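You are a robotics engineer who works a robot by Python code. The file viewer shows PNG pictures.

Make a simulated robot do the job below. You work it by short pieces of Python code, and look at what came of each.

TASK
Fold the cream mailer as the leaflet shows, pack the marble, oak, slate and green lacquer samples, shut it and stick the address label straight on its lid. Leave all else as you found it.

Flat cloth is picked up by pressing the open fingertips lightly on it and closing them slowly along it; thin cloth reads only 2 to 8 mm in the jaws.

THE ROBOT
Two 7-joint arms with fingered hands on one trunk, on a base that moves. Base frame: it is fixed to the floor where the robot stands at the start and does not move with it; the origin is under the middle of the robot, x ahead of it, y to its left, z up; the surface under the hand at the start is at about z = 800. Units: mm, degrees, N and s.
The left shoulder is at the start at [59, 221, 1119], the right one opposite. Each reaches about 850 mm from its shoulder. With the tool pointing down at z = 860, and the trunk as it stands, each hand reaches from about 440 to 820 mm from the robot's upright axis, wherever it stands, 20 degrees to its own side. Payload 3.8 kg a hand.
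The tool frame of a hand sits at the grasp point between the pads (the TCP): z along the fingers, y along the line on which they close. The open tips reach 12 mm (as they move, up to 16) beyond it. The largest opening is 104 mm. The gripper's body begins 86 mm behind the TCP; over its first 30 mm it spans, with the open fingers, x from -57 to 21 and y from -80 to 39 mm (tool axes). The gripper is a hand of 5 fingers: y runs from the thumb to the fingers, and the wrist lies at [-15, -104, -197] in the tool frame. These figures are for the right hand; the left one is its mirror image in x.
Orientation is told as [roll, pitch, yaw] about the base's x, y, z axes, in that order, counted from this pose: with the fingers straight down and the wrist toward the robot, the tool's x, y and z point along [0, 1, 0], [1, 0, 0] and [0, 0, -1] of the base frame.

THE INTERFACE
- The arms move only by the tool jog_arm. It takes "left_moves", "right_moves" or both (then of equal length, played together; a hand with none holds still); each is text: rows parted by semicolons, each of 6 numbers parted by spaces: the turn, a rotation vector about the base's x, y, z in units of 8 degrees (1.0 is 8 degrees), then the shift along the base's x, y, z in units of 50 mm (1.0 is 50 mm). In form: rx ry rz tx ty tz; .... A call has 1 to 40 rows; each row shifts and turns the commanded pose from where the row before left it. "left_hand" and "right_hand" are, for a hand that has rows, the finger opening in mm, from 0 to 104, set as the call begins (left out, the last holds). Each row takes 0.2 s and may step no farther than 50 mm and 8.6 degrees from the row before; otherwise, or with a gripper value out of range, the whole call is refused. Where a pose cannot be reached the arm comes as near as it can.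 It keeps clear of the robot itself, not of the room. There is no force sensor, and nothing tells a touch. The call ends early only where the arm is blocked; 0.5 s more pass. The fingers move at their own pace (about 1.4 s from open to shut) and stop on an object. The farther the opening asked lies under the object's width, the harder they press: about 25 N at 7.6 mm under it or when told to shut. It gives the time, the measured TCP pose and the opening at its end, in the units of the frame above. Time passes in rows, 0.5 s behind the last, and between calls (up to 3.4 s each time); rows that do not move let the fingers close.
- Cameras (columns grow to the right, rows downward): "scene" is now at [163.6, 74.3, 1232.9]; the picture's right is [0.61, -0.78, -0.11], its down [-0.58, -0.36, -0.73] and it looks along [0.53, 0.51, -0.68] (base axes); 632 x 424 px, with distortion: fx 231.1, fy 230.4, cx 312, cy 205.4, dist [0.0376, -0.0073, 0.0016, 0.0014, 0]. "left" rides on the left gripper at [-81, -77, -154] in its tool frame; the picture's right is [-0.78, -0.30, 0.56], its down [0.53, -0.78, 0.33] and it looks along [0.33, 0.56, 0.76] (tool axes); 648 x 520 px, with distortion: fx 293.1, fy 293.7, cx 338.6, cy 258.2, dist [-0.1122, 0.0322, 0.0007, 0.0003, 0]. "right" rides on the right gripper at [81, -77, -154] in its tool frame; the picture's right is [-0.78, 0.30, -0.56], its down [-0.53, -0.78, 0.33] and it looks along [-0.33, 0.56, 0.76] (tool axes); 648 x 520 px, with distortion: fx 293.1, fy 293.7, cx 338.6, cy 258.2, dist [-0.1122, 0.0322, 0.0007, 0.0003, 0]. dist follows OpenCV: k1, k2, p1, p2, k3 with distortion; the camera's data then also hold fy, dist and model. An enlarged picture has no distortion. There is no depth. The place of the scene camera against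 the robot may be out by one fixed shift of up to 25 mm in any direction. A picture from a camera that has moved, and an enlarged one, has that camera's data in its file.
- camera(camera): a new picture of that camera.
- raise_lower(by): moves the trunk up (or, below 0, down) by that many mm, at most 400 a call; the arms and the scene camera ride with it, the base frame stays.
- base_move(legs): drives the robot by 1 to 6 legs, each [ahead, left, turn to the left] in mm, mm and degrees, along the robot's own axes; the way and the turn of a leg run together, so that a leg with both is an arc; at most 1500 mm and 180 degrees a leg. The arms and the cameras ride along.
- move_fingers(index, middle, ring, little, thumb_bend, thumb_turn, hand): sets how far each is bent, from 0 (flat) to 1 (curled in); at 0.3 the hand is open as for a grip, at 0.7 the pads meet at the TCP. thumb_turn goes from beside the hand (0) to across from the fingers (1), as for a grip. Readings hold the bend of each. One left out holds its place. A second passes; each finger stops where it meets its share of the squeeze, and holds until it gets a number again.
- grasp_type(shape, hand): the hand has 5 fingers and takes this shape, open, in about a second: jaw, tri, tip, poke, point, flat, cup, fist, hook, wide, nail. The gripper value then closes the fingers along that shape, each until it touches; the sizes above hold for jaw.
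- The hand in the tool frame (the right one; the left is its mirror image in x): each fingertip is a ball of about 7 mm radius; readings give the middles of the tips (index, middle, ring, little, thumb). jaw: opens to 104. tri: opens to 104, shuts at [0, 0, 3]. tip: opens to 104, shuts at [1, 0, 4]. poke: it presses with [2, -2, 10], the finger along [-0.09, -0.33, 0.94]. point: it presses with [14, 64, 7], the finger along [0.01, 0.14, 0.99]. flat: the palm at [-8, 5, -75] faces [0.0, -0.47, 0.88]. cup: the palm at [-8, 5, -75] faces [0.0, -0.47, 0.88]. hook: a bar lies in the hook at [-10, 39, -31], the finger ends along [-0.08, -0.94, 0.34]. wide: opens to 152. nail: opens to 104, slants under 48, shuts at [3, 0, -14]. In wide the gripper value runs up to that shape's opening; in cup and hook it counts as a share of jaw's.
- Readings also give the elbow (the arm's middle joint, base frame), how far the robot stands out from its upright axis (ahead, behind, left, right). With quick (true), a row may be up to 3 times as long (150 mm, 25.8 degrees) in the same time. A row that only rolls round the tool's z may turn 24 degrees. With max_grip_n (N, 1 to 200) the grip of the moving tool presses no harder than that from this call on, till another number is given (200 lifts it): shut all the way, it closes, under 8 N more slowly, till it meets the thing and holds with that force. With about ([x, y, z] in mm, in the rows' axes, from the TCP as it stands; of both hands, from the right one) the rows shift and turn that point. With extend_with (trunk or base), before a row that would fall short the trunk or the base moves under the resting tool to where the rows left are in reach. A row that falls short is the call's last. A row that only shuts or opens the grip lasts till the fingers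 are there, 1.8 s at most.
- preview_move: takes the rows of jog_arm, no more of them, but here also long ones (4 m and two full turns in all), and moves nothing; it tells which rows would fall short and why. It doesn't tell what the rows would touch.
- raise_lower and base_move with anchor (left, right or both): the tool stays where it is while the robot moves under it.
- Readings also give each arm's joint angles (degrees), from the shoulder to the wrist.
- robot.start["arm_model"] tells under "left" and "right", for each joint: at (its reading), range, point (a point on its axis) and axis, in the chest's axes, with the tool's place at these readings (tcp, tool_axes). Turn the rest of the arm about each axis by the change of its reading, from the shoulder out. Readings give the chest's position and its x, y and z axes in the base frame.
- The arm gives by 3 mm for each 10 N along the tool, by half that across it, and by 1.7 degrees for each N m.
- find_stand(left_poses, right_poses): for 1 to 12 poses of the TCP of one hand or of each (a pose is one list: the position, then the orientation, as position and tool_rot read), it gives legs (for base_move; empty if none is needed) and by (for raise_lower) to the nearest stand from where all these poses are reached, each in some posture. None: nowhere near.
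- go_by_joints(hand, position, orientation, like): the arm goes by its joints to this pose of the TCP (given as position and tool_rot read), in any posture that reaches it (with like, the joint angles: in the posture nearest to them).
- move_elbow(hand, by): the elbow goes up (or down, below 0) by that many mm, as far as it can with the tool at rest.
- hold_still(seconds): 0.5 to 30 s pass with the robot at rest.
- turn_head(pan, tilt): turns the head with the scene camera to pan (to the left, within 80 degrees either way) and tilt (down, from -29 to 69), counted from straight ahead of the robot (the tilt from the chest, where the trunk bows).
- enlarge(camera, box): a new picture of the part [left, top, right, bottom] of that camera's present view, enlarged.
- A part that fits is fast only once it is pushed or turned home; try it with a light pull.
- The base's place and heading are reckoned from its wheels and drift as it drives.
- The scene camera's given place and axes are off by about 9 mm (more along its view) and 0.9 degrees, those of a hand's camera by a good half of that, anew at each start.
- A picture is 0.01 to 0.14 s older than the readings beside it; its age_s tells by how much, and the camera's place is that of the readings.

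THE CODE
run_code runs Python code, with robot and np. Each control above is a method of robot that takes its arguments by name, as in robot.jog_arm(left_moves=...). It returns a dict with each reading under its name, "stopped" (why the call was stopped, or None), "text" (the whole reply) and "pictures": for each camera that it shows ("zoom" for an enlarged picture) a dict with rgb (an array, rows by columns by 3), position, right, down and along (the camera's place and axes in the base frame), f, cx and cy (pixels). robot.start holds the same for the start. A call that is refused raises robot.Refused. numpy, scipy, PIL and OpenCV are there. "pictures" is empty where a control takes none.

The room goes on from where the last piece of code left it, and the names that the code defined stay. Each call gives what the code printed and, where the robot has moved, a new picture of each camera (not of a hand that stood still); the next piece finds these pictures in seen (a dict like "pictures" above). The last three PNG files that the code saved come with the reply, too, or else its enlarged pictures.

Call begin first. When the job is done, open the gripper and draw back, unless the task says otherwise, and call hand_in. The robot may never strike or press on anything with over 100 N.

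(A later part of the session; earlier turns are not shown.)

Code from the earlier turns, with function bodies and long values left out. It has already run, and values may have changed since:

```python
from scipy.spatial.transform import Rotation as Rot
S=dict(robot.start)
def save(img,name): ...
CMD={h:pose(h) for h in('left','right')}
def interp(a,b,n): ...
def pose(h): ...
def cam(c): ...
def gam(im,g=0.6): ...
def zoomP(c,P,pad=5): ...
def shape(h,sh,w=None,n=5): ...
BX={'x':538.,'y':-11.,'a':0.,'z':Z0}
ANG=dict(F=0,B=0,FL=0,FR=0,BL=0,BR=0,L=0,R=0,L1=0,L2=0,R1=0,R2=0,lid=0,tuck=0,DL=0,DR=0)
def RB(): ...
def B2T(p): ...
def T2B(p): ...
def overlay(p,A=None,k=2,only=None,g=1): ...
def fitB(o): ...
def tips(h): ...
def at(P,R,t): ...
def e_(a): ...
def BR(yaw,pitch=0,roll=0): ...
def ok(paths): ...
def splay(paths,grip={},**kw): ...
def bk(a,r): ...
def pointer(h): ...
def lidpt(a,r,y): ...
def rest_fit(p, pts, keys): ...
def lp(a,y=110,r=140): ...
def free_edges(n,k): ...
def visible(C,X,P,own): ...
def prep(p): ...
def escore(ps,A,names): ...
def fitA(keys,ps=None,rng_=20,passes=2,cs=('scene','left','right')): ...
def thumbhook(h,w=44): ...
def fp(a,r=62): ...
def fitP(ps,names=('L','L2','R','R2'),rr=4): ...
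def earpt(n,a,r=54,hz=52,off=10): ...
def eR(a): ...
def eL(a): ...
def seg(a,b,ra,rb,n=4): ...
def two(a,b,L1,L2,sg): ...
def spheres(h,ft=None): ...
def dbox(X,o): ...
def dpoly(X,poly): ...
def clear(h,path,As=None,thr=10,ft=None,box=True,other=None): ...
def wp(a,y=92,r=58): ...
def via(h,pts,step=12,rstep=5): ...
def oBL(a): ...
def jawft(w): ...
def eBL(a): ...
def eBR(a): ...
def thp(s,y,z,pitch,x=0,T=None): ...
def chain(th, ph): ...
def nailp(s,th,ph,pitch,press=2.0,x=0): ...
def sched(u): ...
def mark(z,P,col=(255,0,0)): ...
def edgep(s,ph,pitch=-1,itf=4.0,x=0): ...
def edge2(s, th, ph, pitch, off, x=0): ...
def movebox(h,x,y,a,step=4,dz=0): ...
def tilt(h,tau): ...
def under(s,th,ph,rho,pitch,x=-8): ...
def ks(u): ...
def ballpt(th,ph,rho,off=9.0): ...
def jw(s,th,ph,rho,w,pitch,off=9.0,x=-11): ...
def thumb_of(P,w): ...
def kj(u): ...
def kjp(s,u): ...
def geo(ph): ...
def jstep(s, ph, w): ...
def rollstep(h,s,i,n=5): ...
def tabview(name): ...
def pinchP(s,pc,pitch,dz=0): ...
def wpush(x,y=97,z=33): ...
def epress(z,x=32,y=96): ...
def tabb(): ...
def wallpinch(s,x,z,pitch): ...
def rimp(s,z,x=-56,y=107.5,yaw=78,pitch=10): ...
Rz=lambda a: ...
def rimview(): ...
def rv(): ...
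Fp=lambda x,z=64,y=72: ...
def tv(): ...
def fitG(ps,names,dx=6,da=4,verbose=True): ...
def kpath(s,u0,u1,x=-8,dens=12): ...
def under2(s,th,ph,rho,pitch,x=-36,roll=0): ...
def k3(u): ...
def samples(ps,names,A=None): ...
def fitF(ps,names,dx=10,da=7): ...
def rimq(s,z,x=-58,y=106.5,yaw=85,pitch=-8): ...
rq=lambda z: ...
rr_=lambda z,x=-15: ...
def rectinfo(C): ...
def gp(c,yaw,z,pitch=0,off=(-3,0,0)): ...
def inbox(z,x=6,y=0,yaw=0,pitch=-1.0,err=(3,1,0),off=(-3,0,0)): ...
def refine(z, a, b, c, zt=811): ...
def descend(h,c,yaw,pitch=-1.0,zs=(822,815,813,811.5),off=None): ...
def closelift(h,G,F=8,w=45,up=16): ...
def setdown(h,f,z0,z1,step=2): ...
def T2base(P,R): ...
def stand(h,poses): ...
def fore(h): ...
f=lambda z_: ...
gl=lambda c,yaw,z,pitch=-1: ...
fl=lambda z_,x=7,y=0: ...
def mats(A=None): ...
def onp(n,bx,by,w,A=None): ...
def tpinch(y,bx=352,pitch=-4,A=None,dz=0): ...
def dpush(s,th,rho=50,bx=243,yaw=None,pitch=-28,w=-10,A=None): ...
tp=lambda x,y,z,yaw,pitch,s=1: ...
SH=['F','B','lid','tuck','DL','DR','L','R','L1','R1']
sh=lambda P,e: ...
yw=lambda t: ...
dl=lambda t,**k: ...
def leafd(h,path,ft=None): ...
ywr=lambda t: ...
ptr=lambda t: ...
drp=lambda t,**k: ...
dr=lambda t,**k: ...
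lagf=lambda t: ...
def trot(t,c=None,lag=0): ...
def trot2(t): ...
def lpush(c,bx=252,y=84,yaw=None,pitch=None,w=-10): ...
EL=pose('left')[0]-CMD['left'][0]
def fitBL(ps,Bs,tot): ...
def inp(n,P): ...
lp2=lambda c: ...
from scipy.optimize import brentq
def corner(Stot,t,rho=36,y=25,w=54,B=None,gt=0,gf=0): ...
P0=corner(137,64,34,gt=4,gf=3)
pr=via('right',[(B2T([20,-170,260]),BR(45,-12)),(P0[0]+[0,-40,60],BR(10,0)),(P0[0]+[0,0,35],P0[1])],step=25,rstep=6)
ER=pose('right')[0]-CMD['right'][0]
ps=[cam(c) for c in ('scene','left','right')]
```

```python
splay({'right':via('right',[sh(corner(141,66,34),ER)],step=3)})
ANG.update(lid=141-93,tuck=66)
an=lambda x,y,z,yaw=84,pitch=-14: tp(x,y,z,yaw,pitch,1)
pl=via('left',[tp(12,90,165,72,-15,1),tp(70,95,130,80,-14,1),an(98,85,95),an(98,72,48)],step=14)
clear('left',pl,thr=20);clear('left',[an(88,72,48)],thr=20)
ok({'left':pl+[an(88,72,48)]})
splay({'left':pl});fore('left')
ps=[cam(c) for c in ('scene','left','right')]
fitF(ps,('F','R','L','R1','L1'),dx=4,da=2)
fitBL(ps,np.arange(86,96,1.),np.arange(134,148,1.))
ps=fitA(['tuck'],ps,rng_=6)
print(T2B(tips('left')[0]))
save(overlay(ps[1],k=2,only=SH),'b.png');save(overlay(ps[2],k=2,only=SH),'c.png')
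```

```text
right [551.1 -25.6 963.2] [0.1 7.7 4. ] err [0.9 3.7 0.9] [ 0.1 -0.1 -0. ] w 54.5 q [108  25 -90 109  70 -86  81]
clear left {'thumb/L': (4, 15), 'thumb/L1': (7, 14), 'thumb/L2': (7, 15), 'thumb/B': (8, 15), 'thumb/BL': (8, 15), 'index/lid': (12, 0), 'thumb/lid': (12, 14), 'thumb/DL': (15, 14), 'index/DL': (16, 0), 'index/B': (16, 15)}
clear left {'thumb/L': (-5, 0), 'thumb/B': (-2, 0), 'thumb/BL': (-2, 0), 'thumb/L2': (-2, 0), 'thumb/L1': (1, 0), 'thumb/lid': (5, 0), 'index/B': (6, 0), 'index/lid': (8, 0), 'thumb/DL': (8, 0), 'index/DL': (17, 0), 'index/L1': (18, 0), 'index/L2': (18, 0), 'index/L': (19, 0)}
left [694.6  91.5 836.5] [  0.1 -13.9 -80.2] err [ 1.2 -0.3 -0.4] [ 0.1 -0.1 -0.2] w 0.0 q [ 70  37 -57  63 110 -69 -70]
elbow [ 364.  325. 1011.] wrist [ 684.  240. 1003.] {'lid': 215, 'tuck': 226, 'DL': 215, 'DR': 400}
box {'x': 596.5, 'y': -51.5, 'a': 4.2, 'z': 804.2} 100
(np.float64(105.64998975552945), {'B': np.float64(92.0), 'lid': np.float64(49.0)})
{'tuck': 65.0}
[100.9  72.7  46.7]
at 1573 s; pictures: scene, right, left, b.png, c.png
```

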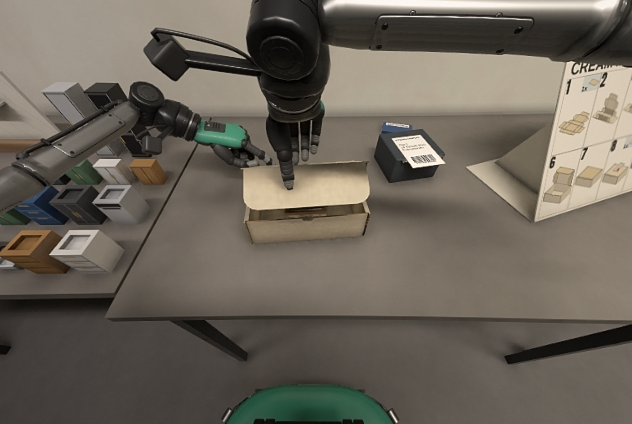

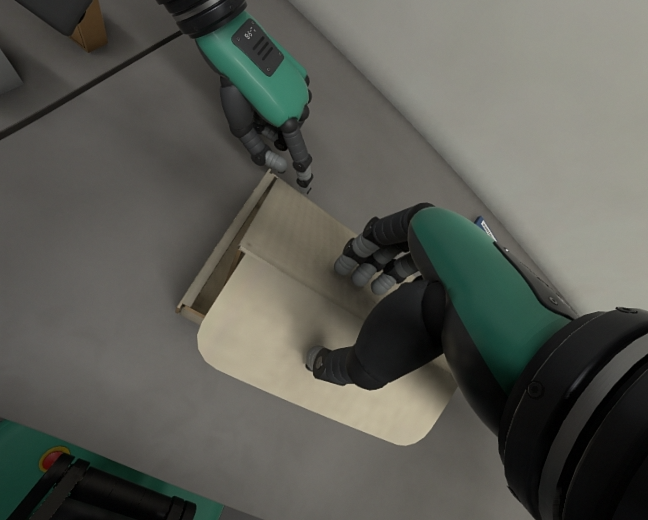

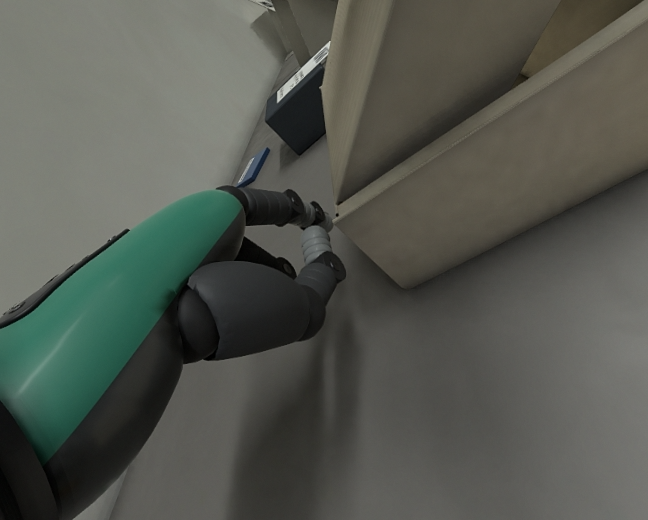

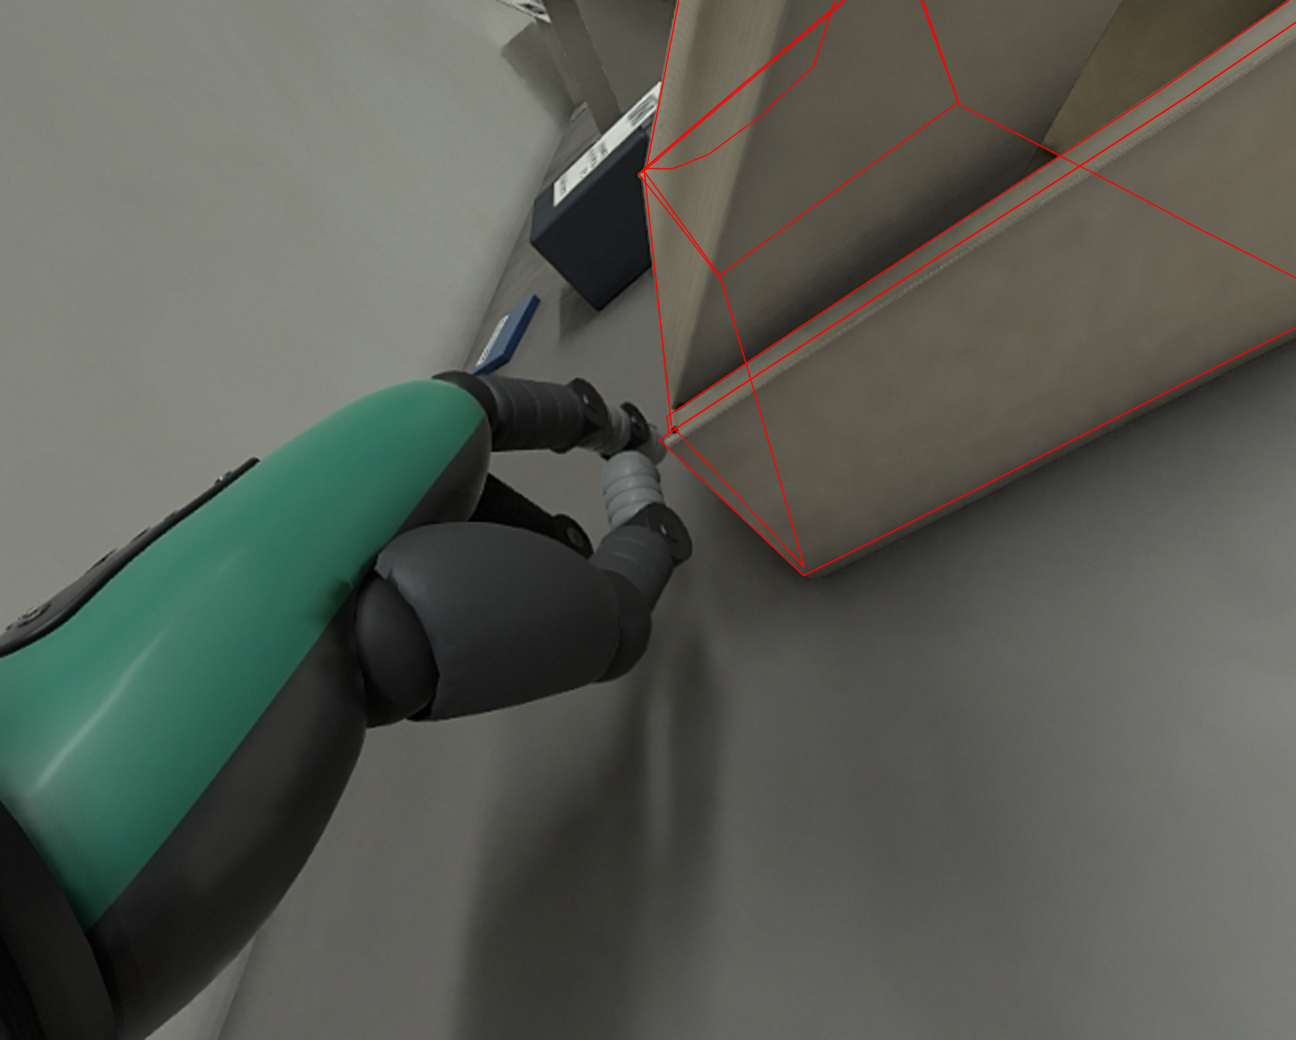

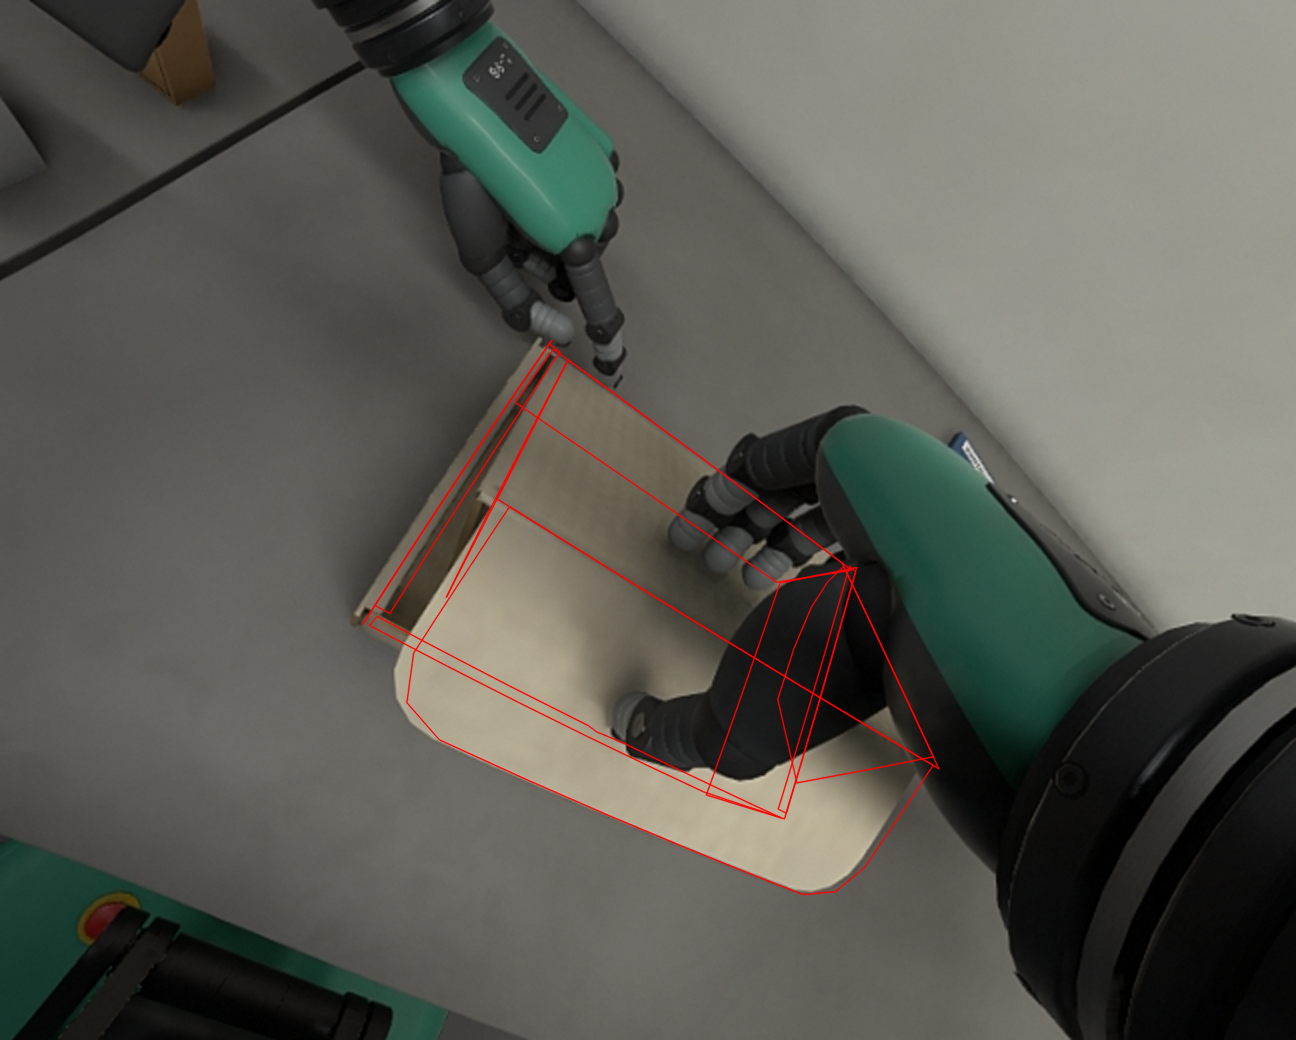

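```python
BX.update(x=597,y=-49.5,a=4.1)
for yaw in(94,100,104):
    clear('left',[an(86,62,48,yaw)],thr=15)
pl=via('left',[an(100,68,48,100),an(86,62,48,100)],step=6,rstep=4)
ok({'left':pl})
splay({'left':pl});fore('left');print(T2B(tips('left')[0]),T2B(tips('left')[4]))
```

```text
clear left {'thumb/L': (0, 0), 'thumb/B': (1, 0), 'index/B': (3, 0), 'thumb/BL': (3, 0), 'thumb/L2': (3, 0), 'thumb/lid': (4, 0), 'thumb/L1': (6, 0), 'index/lid': (7, 0), 'thumb/DL': (8, 0)}
clear left {'index/B': (3, 0), 'thumb/L': (5, 0), 'thumb/B': (6, 0), 'index/lid': (7, 0), 'thumb/L2': (7, 0), 'thumb/lid': (8, 0), 'thumb/BL': (8, 0), 'thumb/L1': (9, 0), 'thumb/DL': (12, 0)}
clear left {'index/B': (3, 0), 'index/lid': (8, 0), 'thumb/B': (8, 0), 'thumb/L': (8, 0), 'thumb/L2': (9, 0), 'thumb/lid': (10, 0), 'thumb/BL': (11, 0), 'thumb/L1': (11, 0), 'thumb/DL': (14, 0)}
left [699.2  76.9 835.6] [  0.  -13.8 -96.1] err [ 0.7 -0.9 -1.3] [ 0.2 -0.  -0.2] w 0.0 q [ 77  24 -58  40 110 -85 -88]
elbow [ 403.  259. 1029.] wrist [ 730.  222. 1002.] {'lid': 197, 'tuck': 200, 'DL': 197, 'DR': 389}
[86.7 60.5 45.7] [89.3 99.7 64.4]
at 1575 s; pictures: scene, left
```

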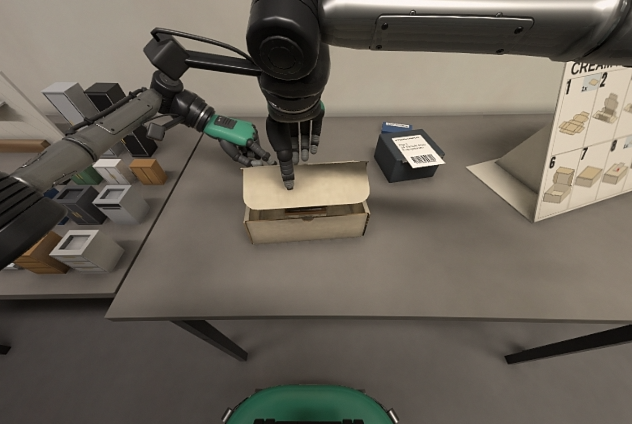

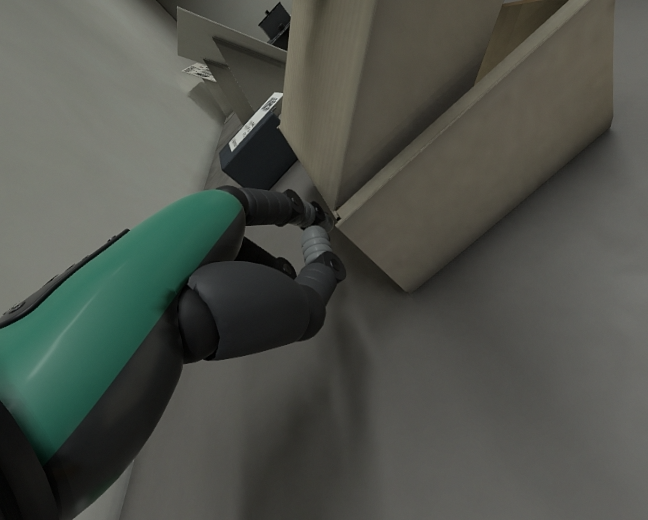

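```python
ER=np.array([1,2.5,0.5])
ks=np.linspace(0,1,12)[1:]
pr=[sh(corner(141+5*k,66+29*k,34+2*k,B=92-3*k,y=27),ER) for k in ks]
clear('right',pr,thr=15,box=False)
splay({'right':pr})
ANG.update(B=89,lid=57,tuck=95)
ps=[cam(c) for c in ('scene','left','right')]
fitF(ps,('F','R','L','R1','L1'),dx=6,da=3)
fitBL(ps,np.arange(85,95,1.),np.arange(140,152,1.))
ps=fitA(['tuck'],ps,rng_=10)
save(overlay(ps[1],k=2,only=SH),'b.png');save(overlay(ps[2],k=2,only=SH),'c.png')
save(zoomP('scene',B2T([[-90,130,0],[-90,-130,0],[50,130,170],[50,-130,170]]))['rgb'],'a.png')
```

```text
clear right {}
right [557.  -25.  942.5] [-0.2 -6.1  4.3] err [0.2 2.7 2.2] [-0.2 -0.1  0.2] w 54.7 q [108  26 -96 118  52 -84  92]
box {'x': 602.0, 'y': -52.5, 'a': 3.8, 'z': 804.2} 109
(np.float64(75.93581798807466), {'B': np.float64(92.0), 'lid': np.float64(57.0)})
{'tuck': 95.0}
at 1578 s; pictures: scene, right, left, b.png, c.png, a.png
```

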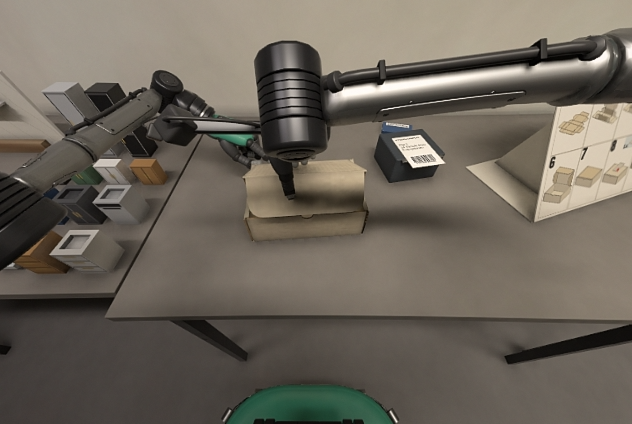

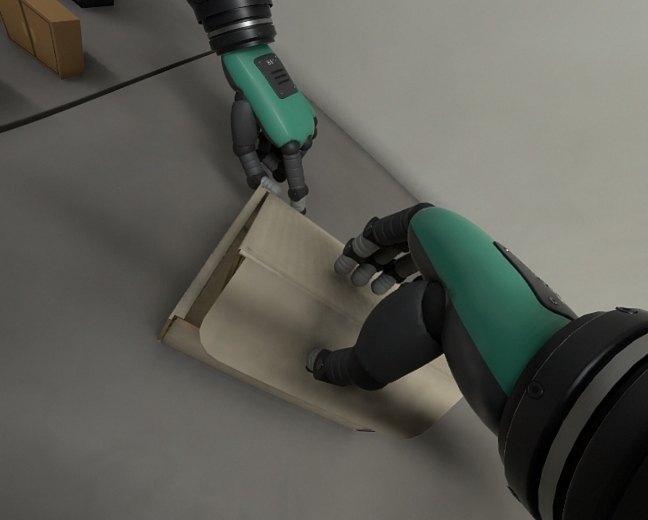

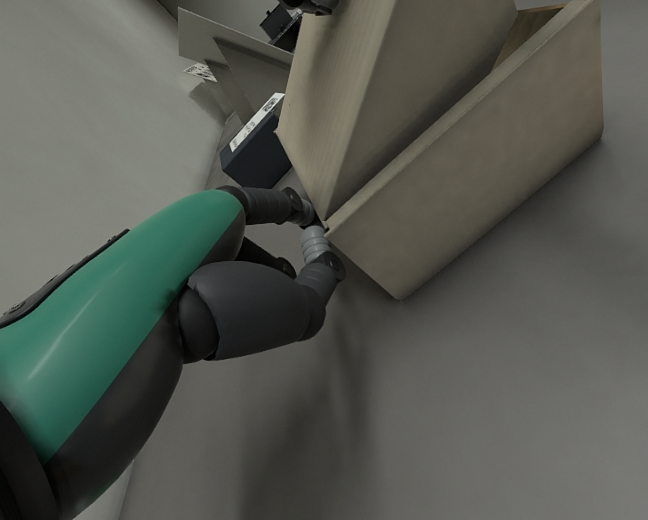

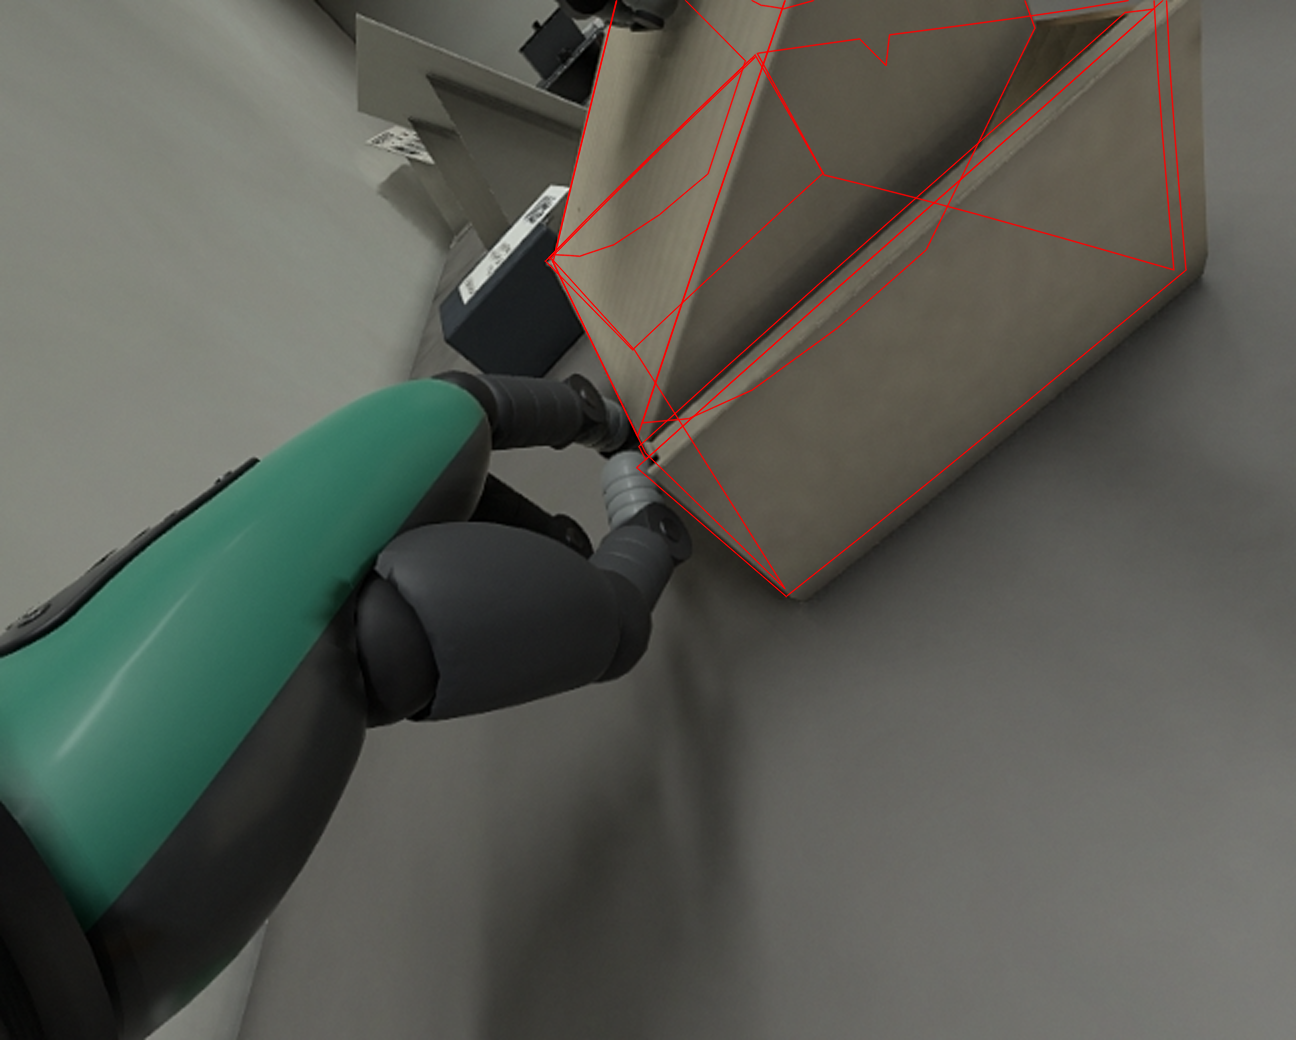

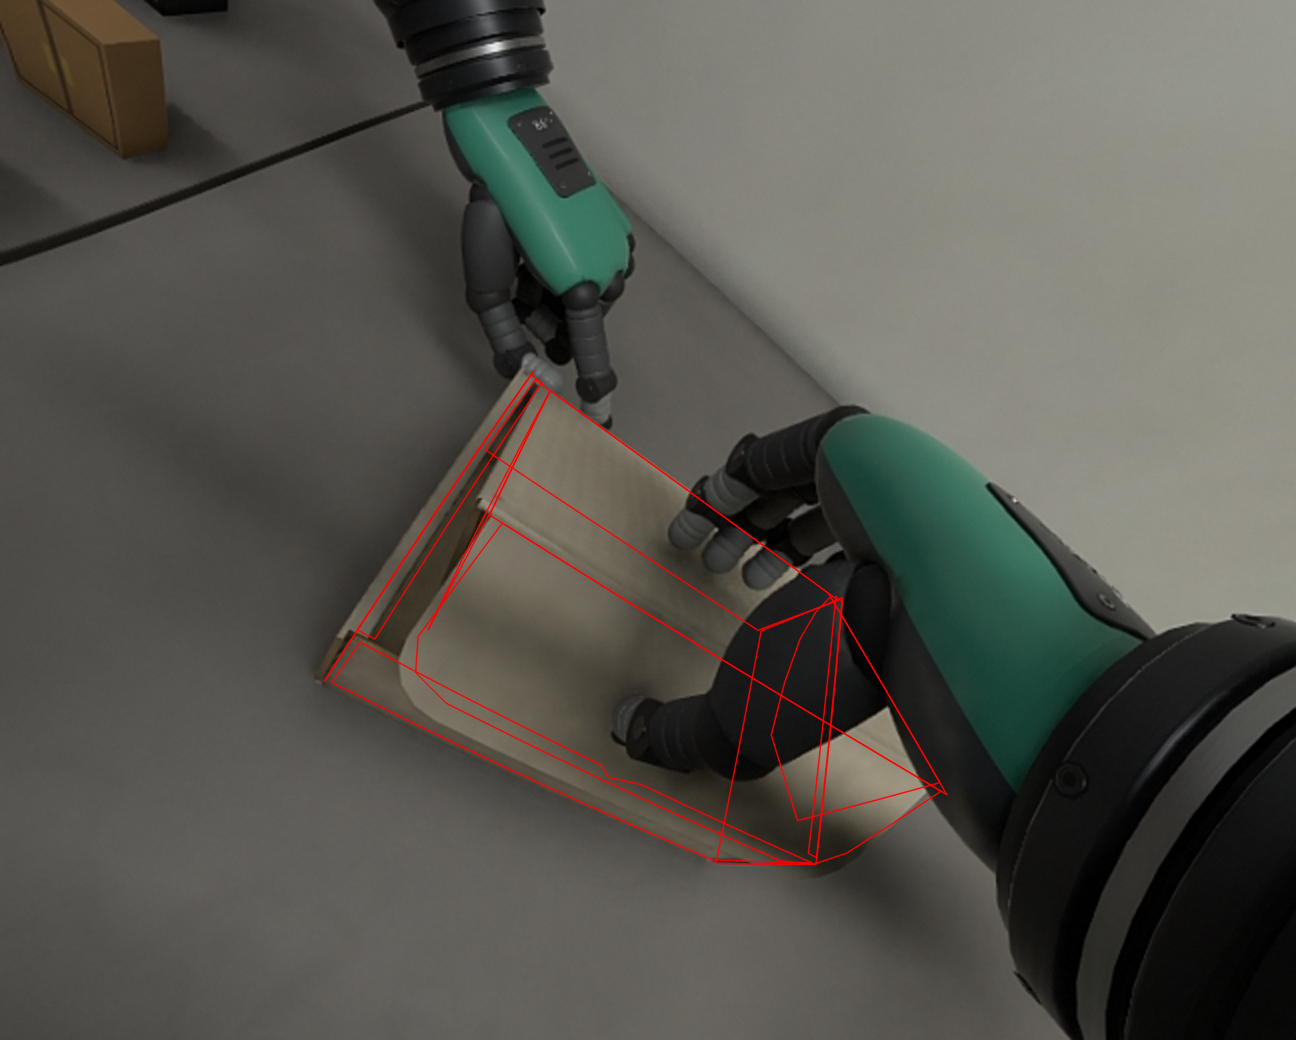

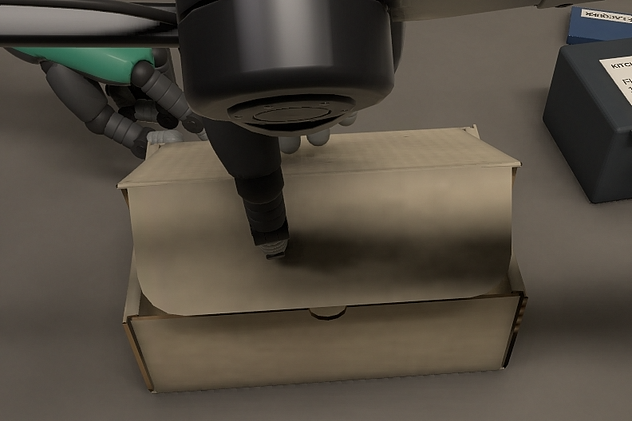

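```python
def fitST(ps,Bs,Ss,Ts,names=('lid','tuck')):
    ps=[prep(p) for p in ps];res=[]
    for b in Bs:
        for s in Ss:
            for t in Ts:
                A={'B':b,'lid':s-b,'tuck':t};res.append((escore(ps,A,list(names)),b,s,t))
    res.sort(reverse=True);print(np.array(res[:4]).round(1))
    _,b,s,t=res[0];ANG.update(B=b,lid=s-b,tuck=t)
    print('tip',onp('tuck',369,0,0).round(1),'thumb',inp('tuck',tips('right')[4]).round(1),'finger',inp('lid',tips('right')[1]).round(1))
p2=[ps[0],ps[2]]
BX.update(x=601,y=-49,a=3.8)
fitF(p2,('F','R','L','R1','L1'),dx=2,da=1)
fitST(p2,[88,90,92],np.arange(143,153,1.),np.arange(82,98,1.5))
save(overlay(ps[2],k=2,only=SH),'c.png');save(overlay(ps[0],k=3,only=SH)[400:800,650:1200],'a.png')
```

```text
box {'x': 602.5, 'y': -49.5, 'a': 5.8, 'z': 804.2} 93
[[ 59.7  88.  150.   85. ]
 [ 59.5  92.  148.   88. ]
 [ 59.   92.  149.   89.5]
 [ 58.8  90.  149.   86.5]]
tip [-90.9   0.   92.4] thumb [330.2  29.6 -12.2] finger [257.9  17.1 -11.5]
at 1578 s; pictures: c.png, a.png
```

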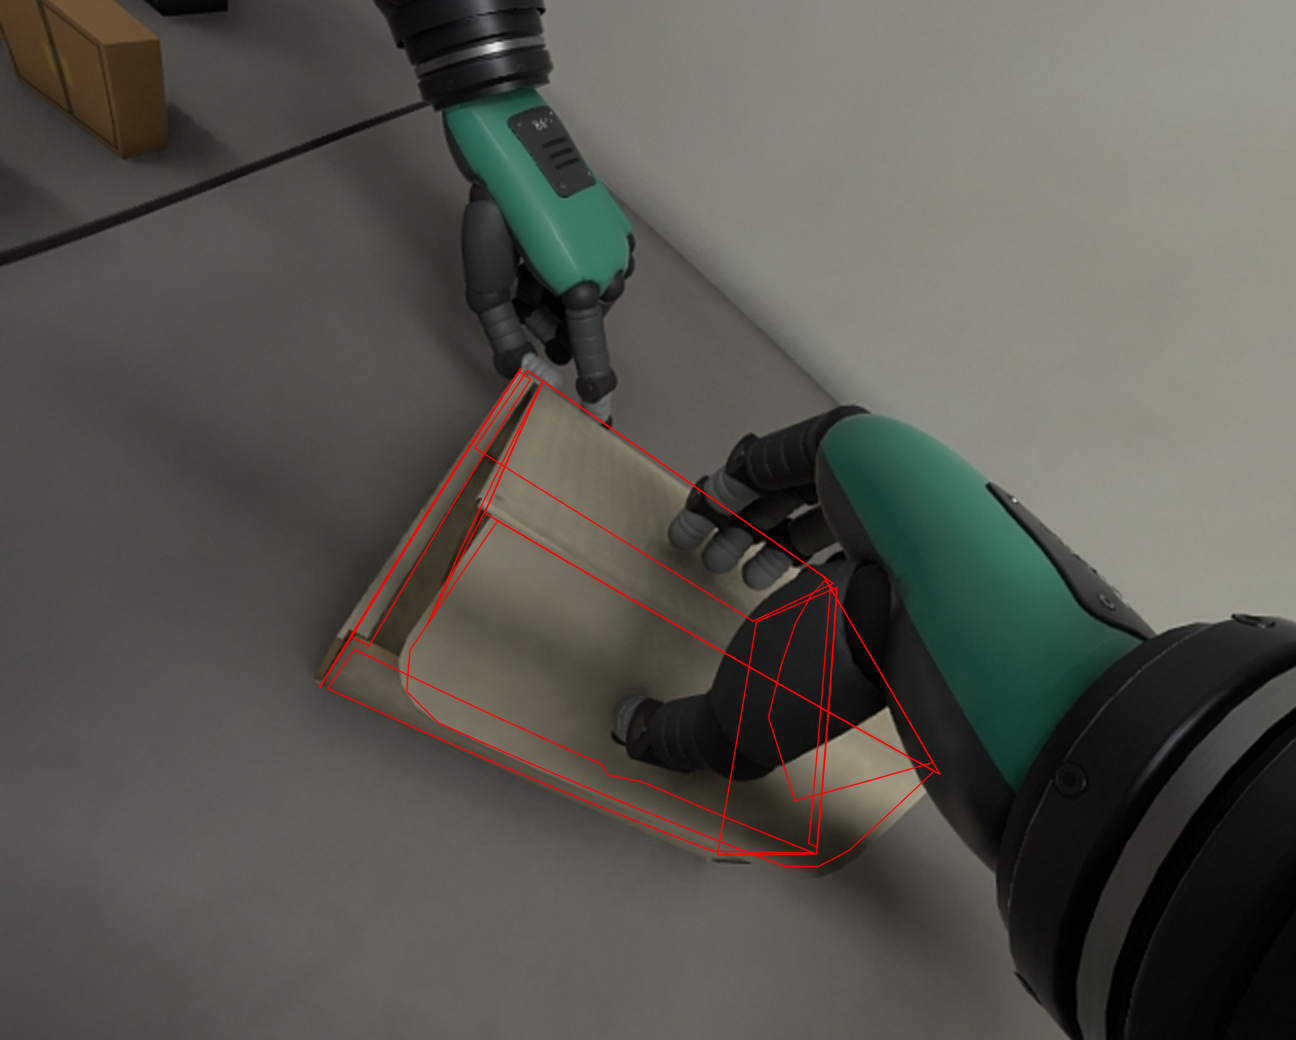

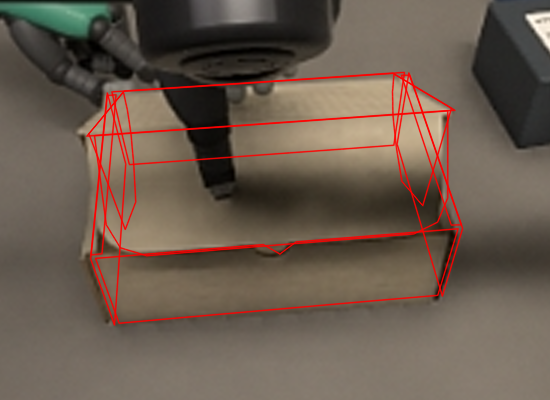

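```python
BX.update(x=601.5,y=-49,a=4.4);ANG.update(B=90,lid=59,tuck=87)
def thB(Sx,t,rho,B=90,w=-10): return onp('tuck',300+rho,0,w,{'B':B,'lid':Sx-B,'tuck':t})
TH=np.array(S['right_fingertips'][4])
def thmove(d,dp=0,n=5):
    p,R=CMD['right'];q=p+R@TH
    R2=RB()@Rot.from_rotvec([0,np.radians(dp),0]).as_matrix()@RB().T@R
    splay({'right':interp(CMD['right'],at(q+RB()@np.array(d,float),R2,TH),n)})
d=thB(148.5,100,31.5,89.5)-thB(149,87,31,90);print(d)
thmove(d,-3,6)
ANG.update(B=89.5,lid=59,tuck=100)
ps=[cam(c) for c in ('scene','left','right')]
fitST([ps[0],ps[2]],[88,90,92],np.arange(145,153,1.),np.arange(92,106,1.5))
z=zoomP('right',B2T([[-80,120,40],[-80,20,40],[-50,120,155],[-50,20,155]]),pad=8);save(gam(z['rgb'],1.2),'b.png')
save(zoomP('scene',B2T([[-90,130,0],[-90,-130,0],[50,130,170],[50,-130,170]]))['rgb'],'a.png')
save(overlay(ps[2],k=2,only=SH),'c.png')
```

```text
[ 6.1  0.  -4.4]
right [562.6 -25.4 939.4] [ 0.  -8.9  4.3] err [0.1 1.9 1.7] [-0.   0.1  0.2] w 54.2 q [107  26 -97 119  48 -84  93]
[[ 73.8  90.  148.   96.5]
 [ 73.4  92.  148.   99.5]
 [ 71.   92.  149.  101. ]
 [ 70.5  92.  151.  102.5]]
tip [-80.9   0.   91.2] thumb [333.7  26.3  -7.5] finger [250.1  15.5 -11. ]
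at 1579 s; pictures: scene, right, b.png, a.png, c.png
```

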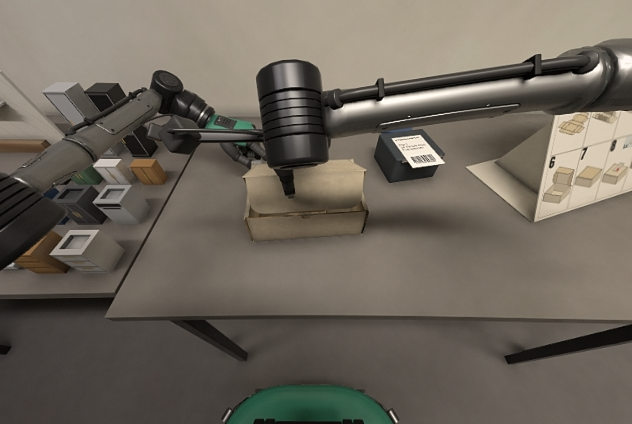

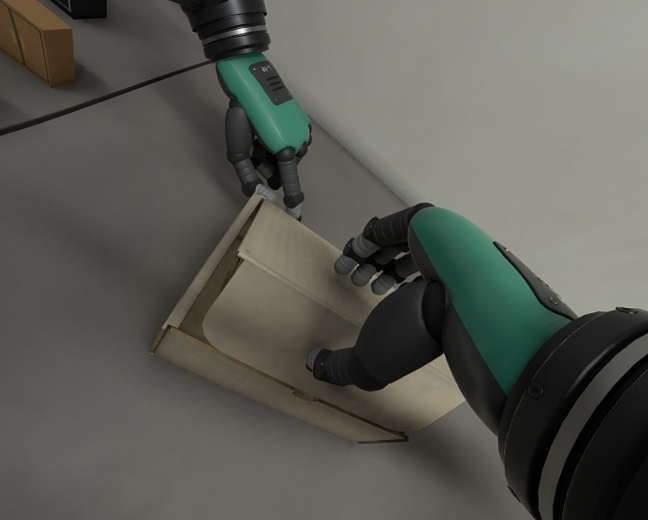

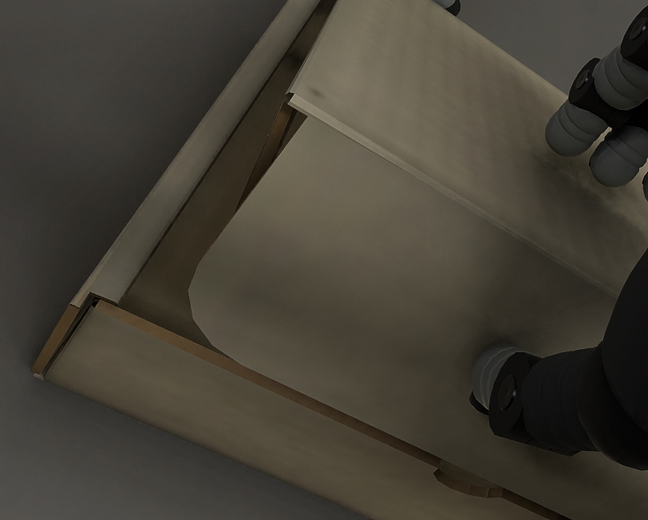

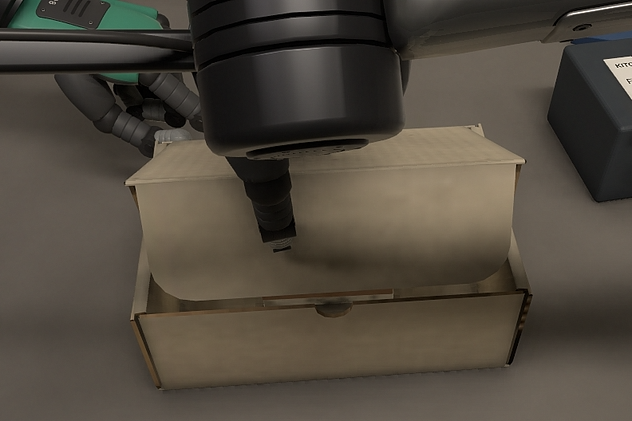

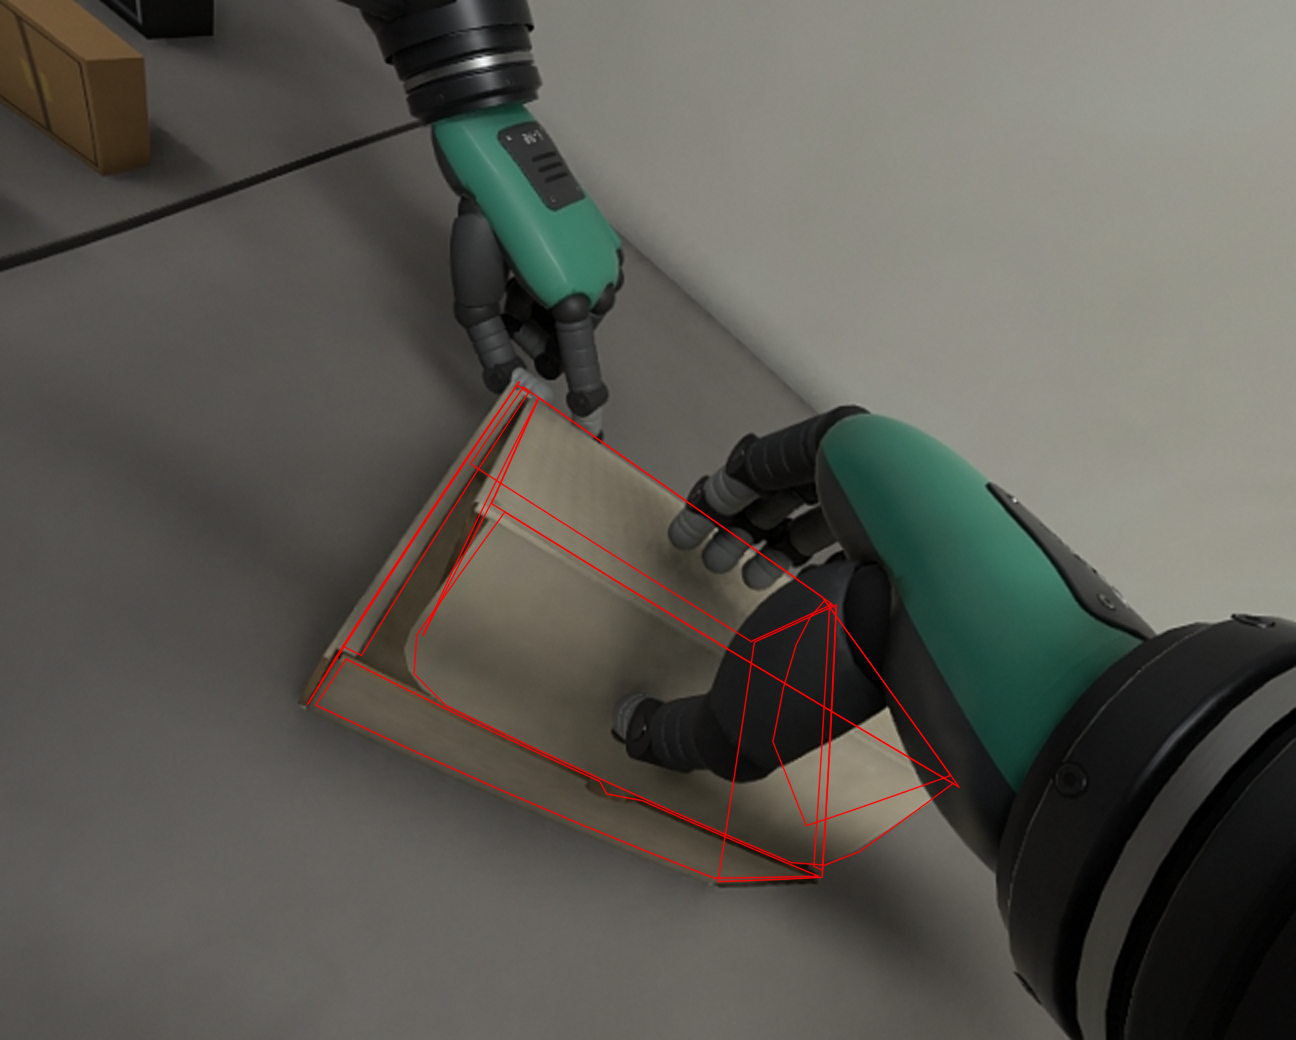

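```python
d=thB(150,106,33,89.5)-thB(148,97.5,33,90);print(d)
thmove(d,-3,6)
ANG.update(B=89.5,lid=60.5,tuck=105)
def look2():
    z=zoomP('right',B2T([[-80,120,40],[-80,-20,40],[-50,120,145],[-50,-20,145]]),pad=8);save(gam(z['rgb'],1.3),'b.png')
    save(gam(zoomP('scene',B2T([[-90,125,0],[-90,-125,0],[0,125,150],[0,-125,150]]))['rgb'],1.2),'a.png')
look2();print(T2B(tips('right')[4]),T2B(tips('right')[1]))
```

```text
[ 3.   0.  -8.2]
right [564.9 -23.2 931.5] [ -0.2 -11.8   4.4] err [-0.2  3.9  0.2] [-0.2  0.2  0.3] w 53.6 q [107  26 -99 120  44 -84  95]
[-68.1  28.1 117.3] [ -0.7  17.5 130.2]
at 1581 s; pictures: scene, right, b.png, a.png
```

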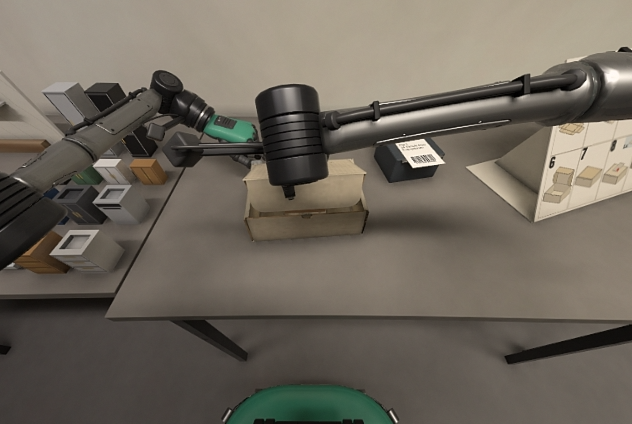

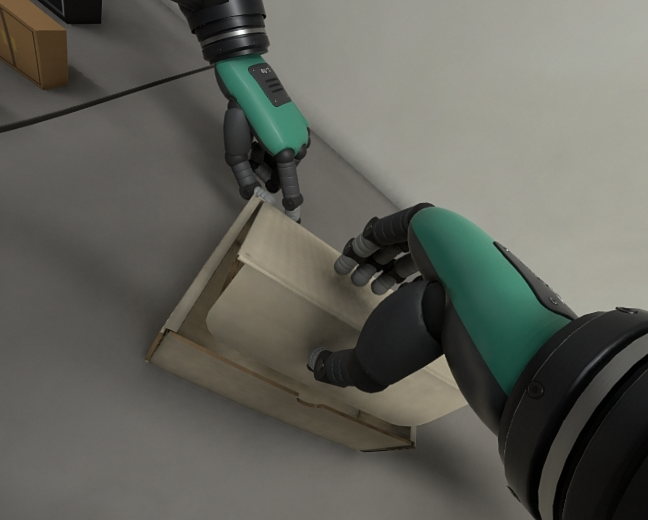

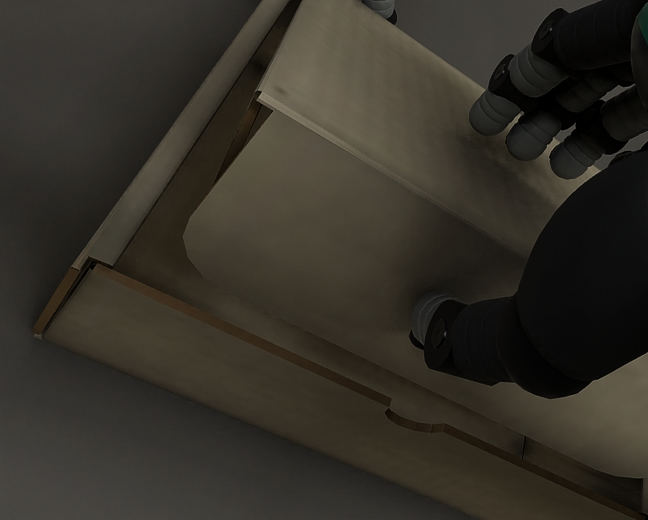

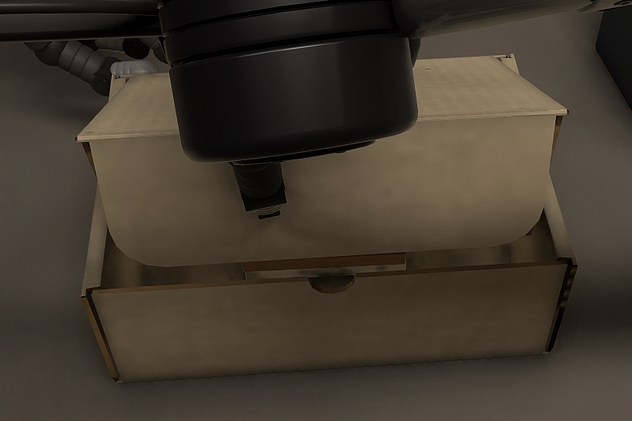

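```python
p,R=CMD['right'];q=p+R@TH
pr=[]
for k in np.linspace(0,1,11)[1:]:
    d=thB(150+10*k,106-1*k,33,89.5)-thB(150,106,33,89.5)
    R2=RB()@Rot.from_rotvec([0,np.radians(-9*k),0]).as_matrix()@RB().T@R
    pr.append(at(q+RB()@d,R2,TH))
print(d)
splay({'right':pr})
ANG.update(lid=70.5,tuck=105)
look2();print(T2B(tips('right')[4]),T2B(tips('right')[1]))
```

```text
[ -6.2   0.  -26.1]
right [557.2 -24.  911.9] [  0.  -21.    4.2] err [0.5 3.7 1.3] [-0.1 -0.   0.1] w 53.8 q [ 105   24 -106  125   29  -87  105]
[-73.   28.7  92.9] [ -9.3  17.2 116. ]
at 1583 s; pictures: scene, right, left, b.png, a.png
```

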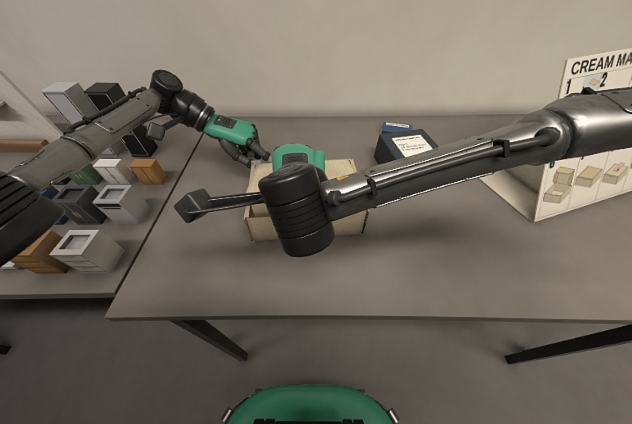

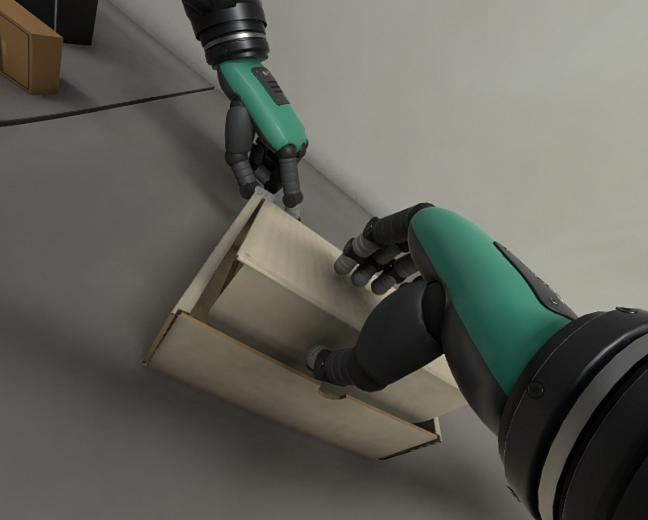

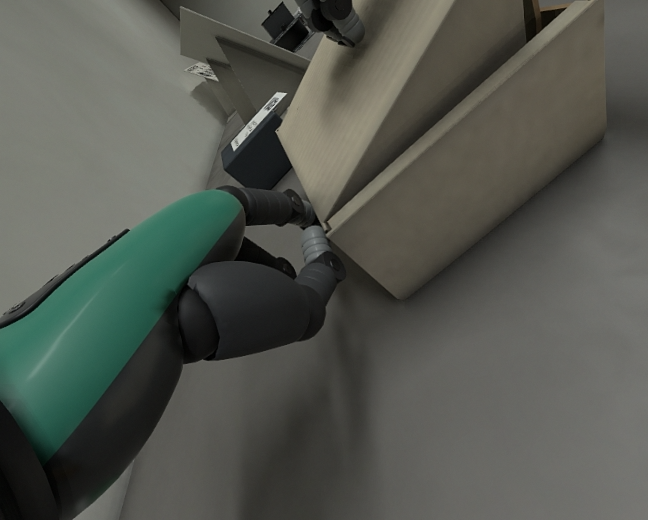

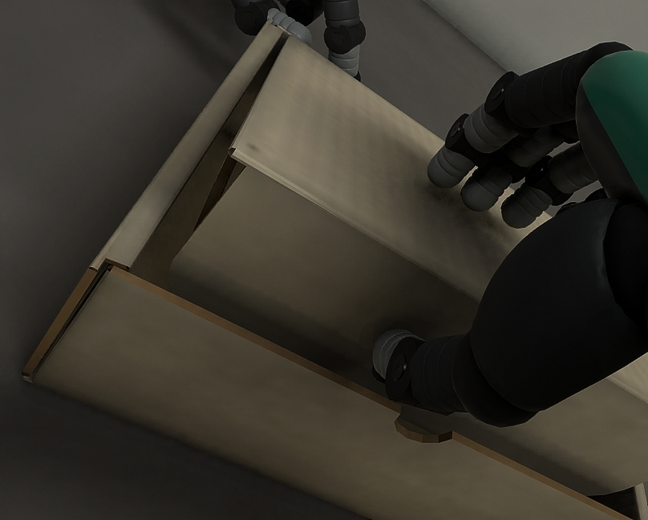

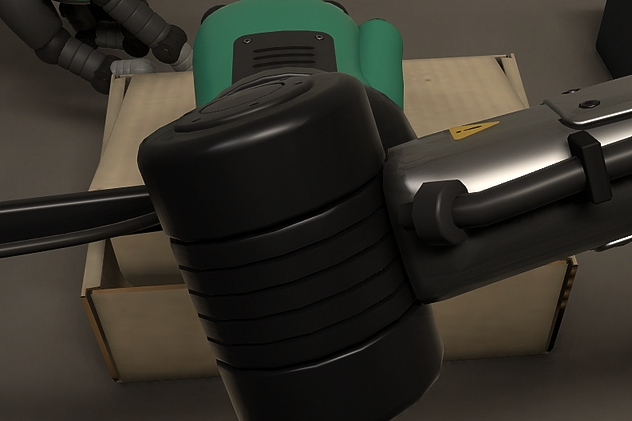

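```python
FM=np.array(S['right_fingertips'][1]);print(FM, inp('lid',tips('right')[1]))
ER=np.array([0.5,3.5,1])
def fpress(Sx,lam,pitch,y=17,B=89.5,w=-9): return sh(at(B2T(onp('lid',300-lam,y,w,{'B':B,'lid':Sx-B})),BR(0,pitch),FM),ER)
pr=via('right',[fpress(161.5,45,-19),fpress(164,36,-8)],step=2.5,rstep=2)
splay({'right':pr})
look2()
pr=[fpress(164+12*k,36-10*k,-8+18*k) for k in np.linspace(0,1,13)[1:]]
splay({'right':pr})
ANG.update(lid=86.5,tuck=92)
ps=[cam(c) for c in ('scene','left','right')]
save(overlay(ps[2],k=2,only=['F','lid','L','R','B'],g=1.3),'c.png')
print(T2B(tips('right')[1]))
```

```text
[-11.   33.7   4.1] [245.2  17.2 -10. ]
right [538.  -26.8 917.7] [ 0.  -8.2  4.6] err [3.3 2.8 1.1] [ 0.  -0.2  0.2] w 54.7 q [ 107   26 -100  123   46  -85   97]
right [522.9 -27.9 906.2] [-0.2  9.9  4.3] err [2.8 2.7 1.5] [-0.2 -0.1 -0.1] w 54.7 q [104  25 -94 114  65 -84  86]
[-43.7  16.6  92.9]
at 1589 s; pictures: scene, right, b.png, a.png, c.png
```

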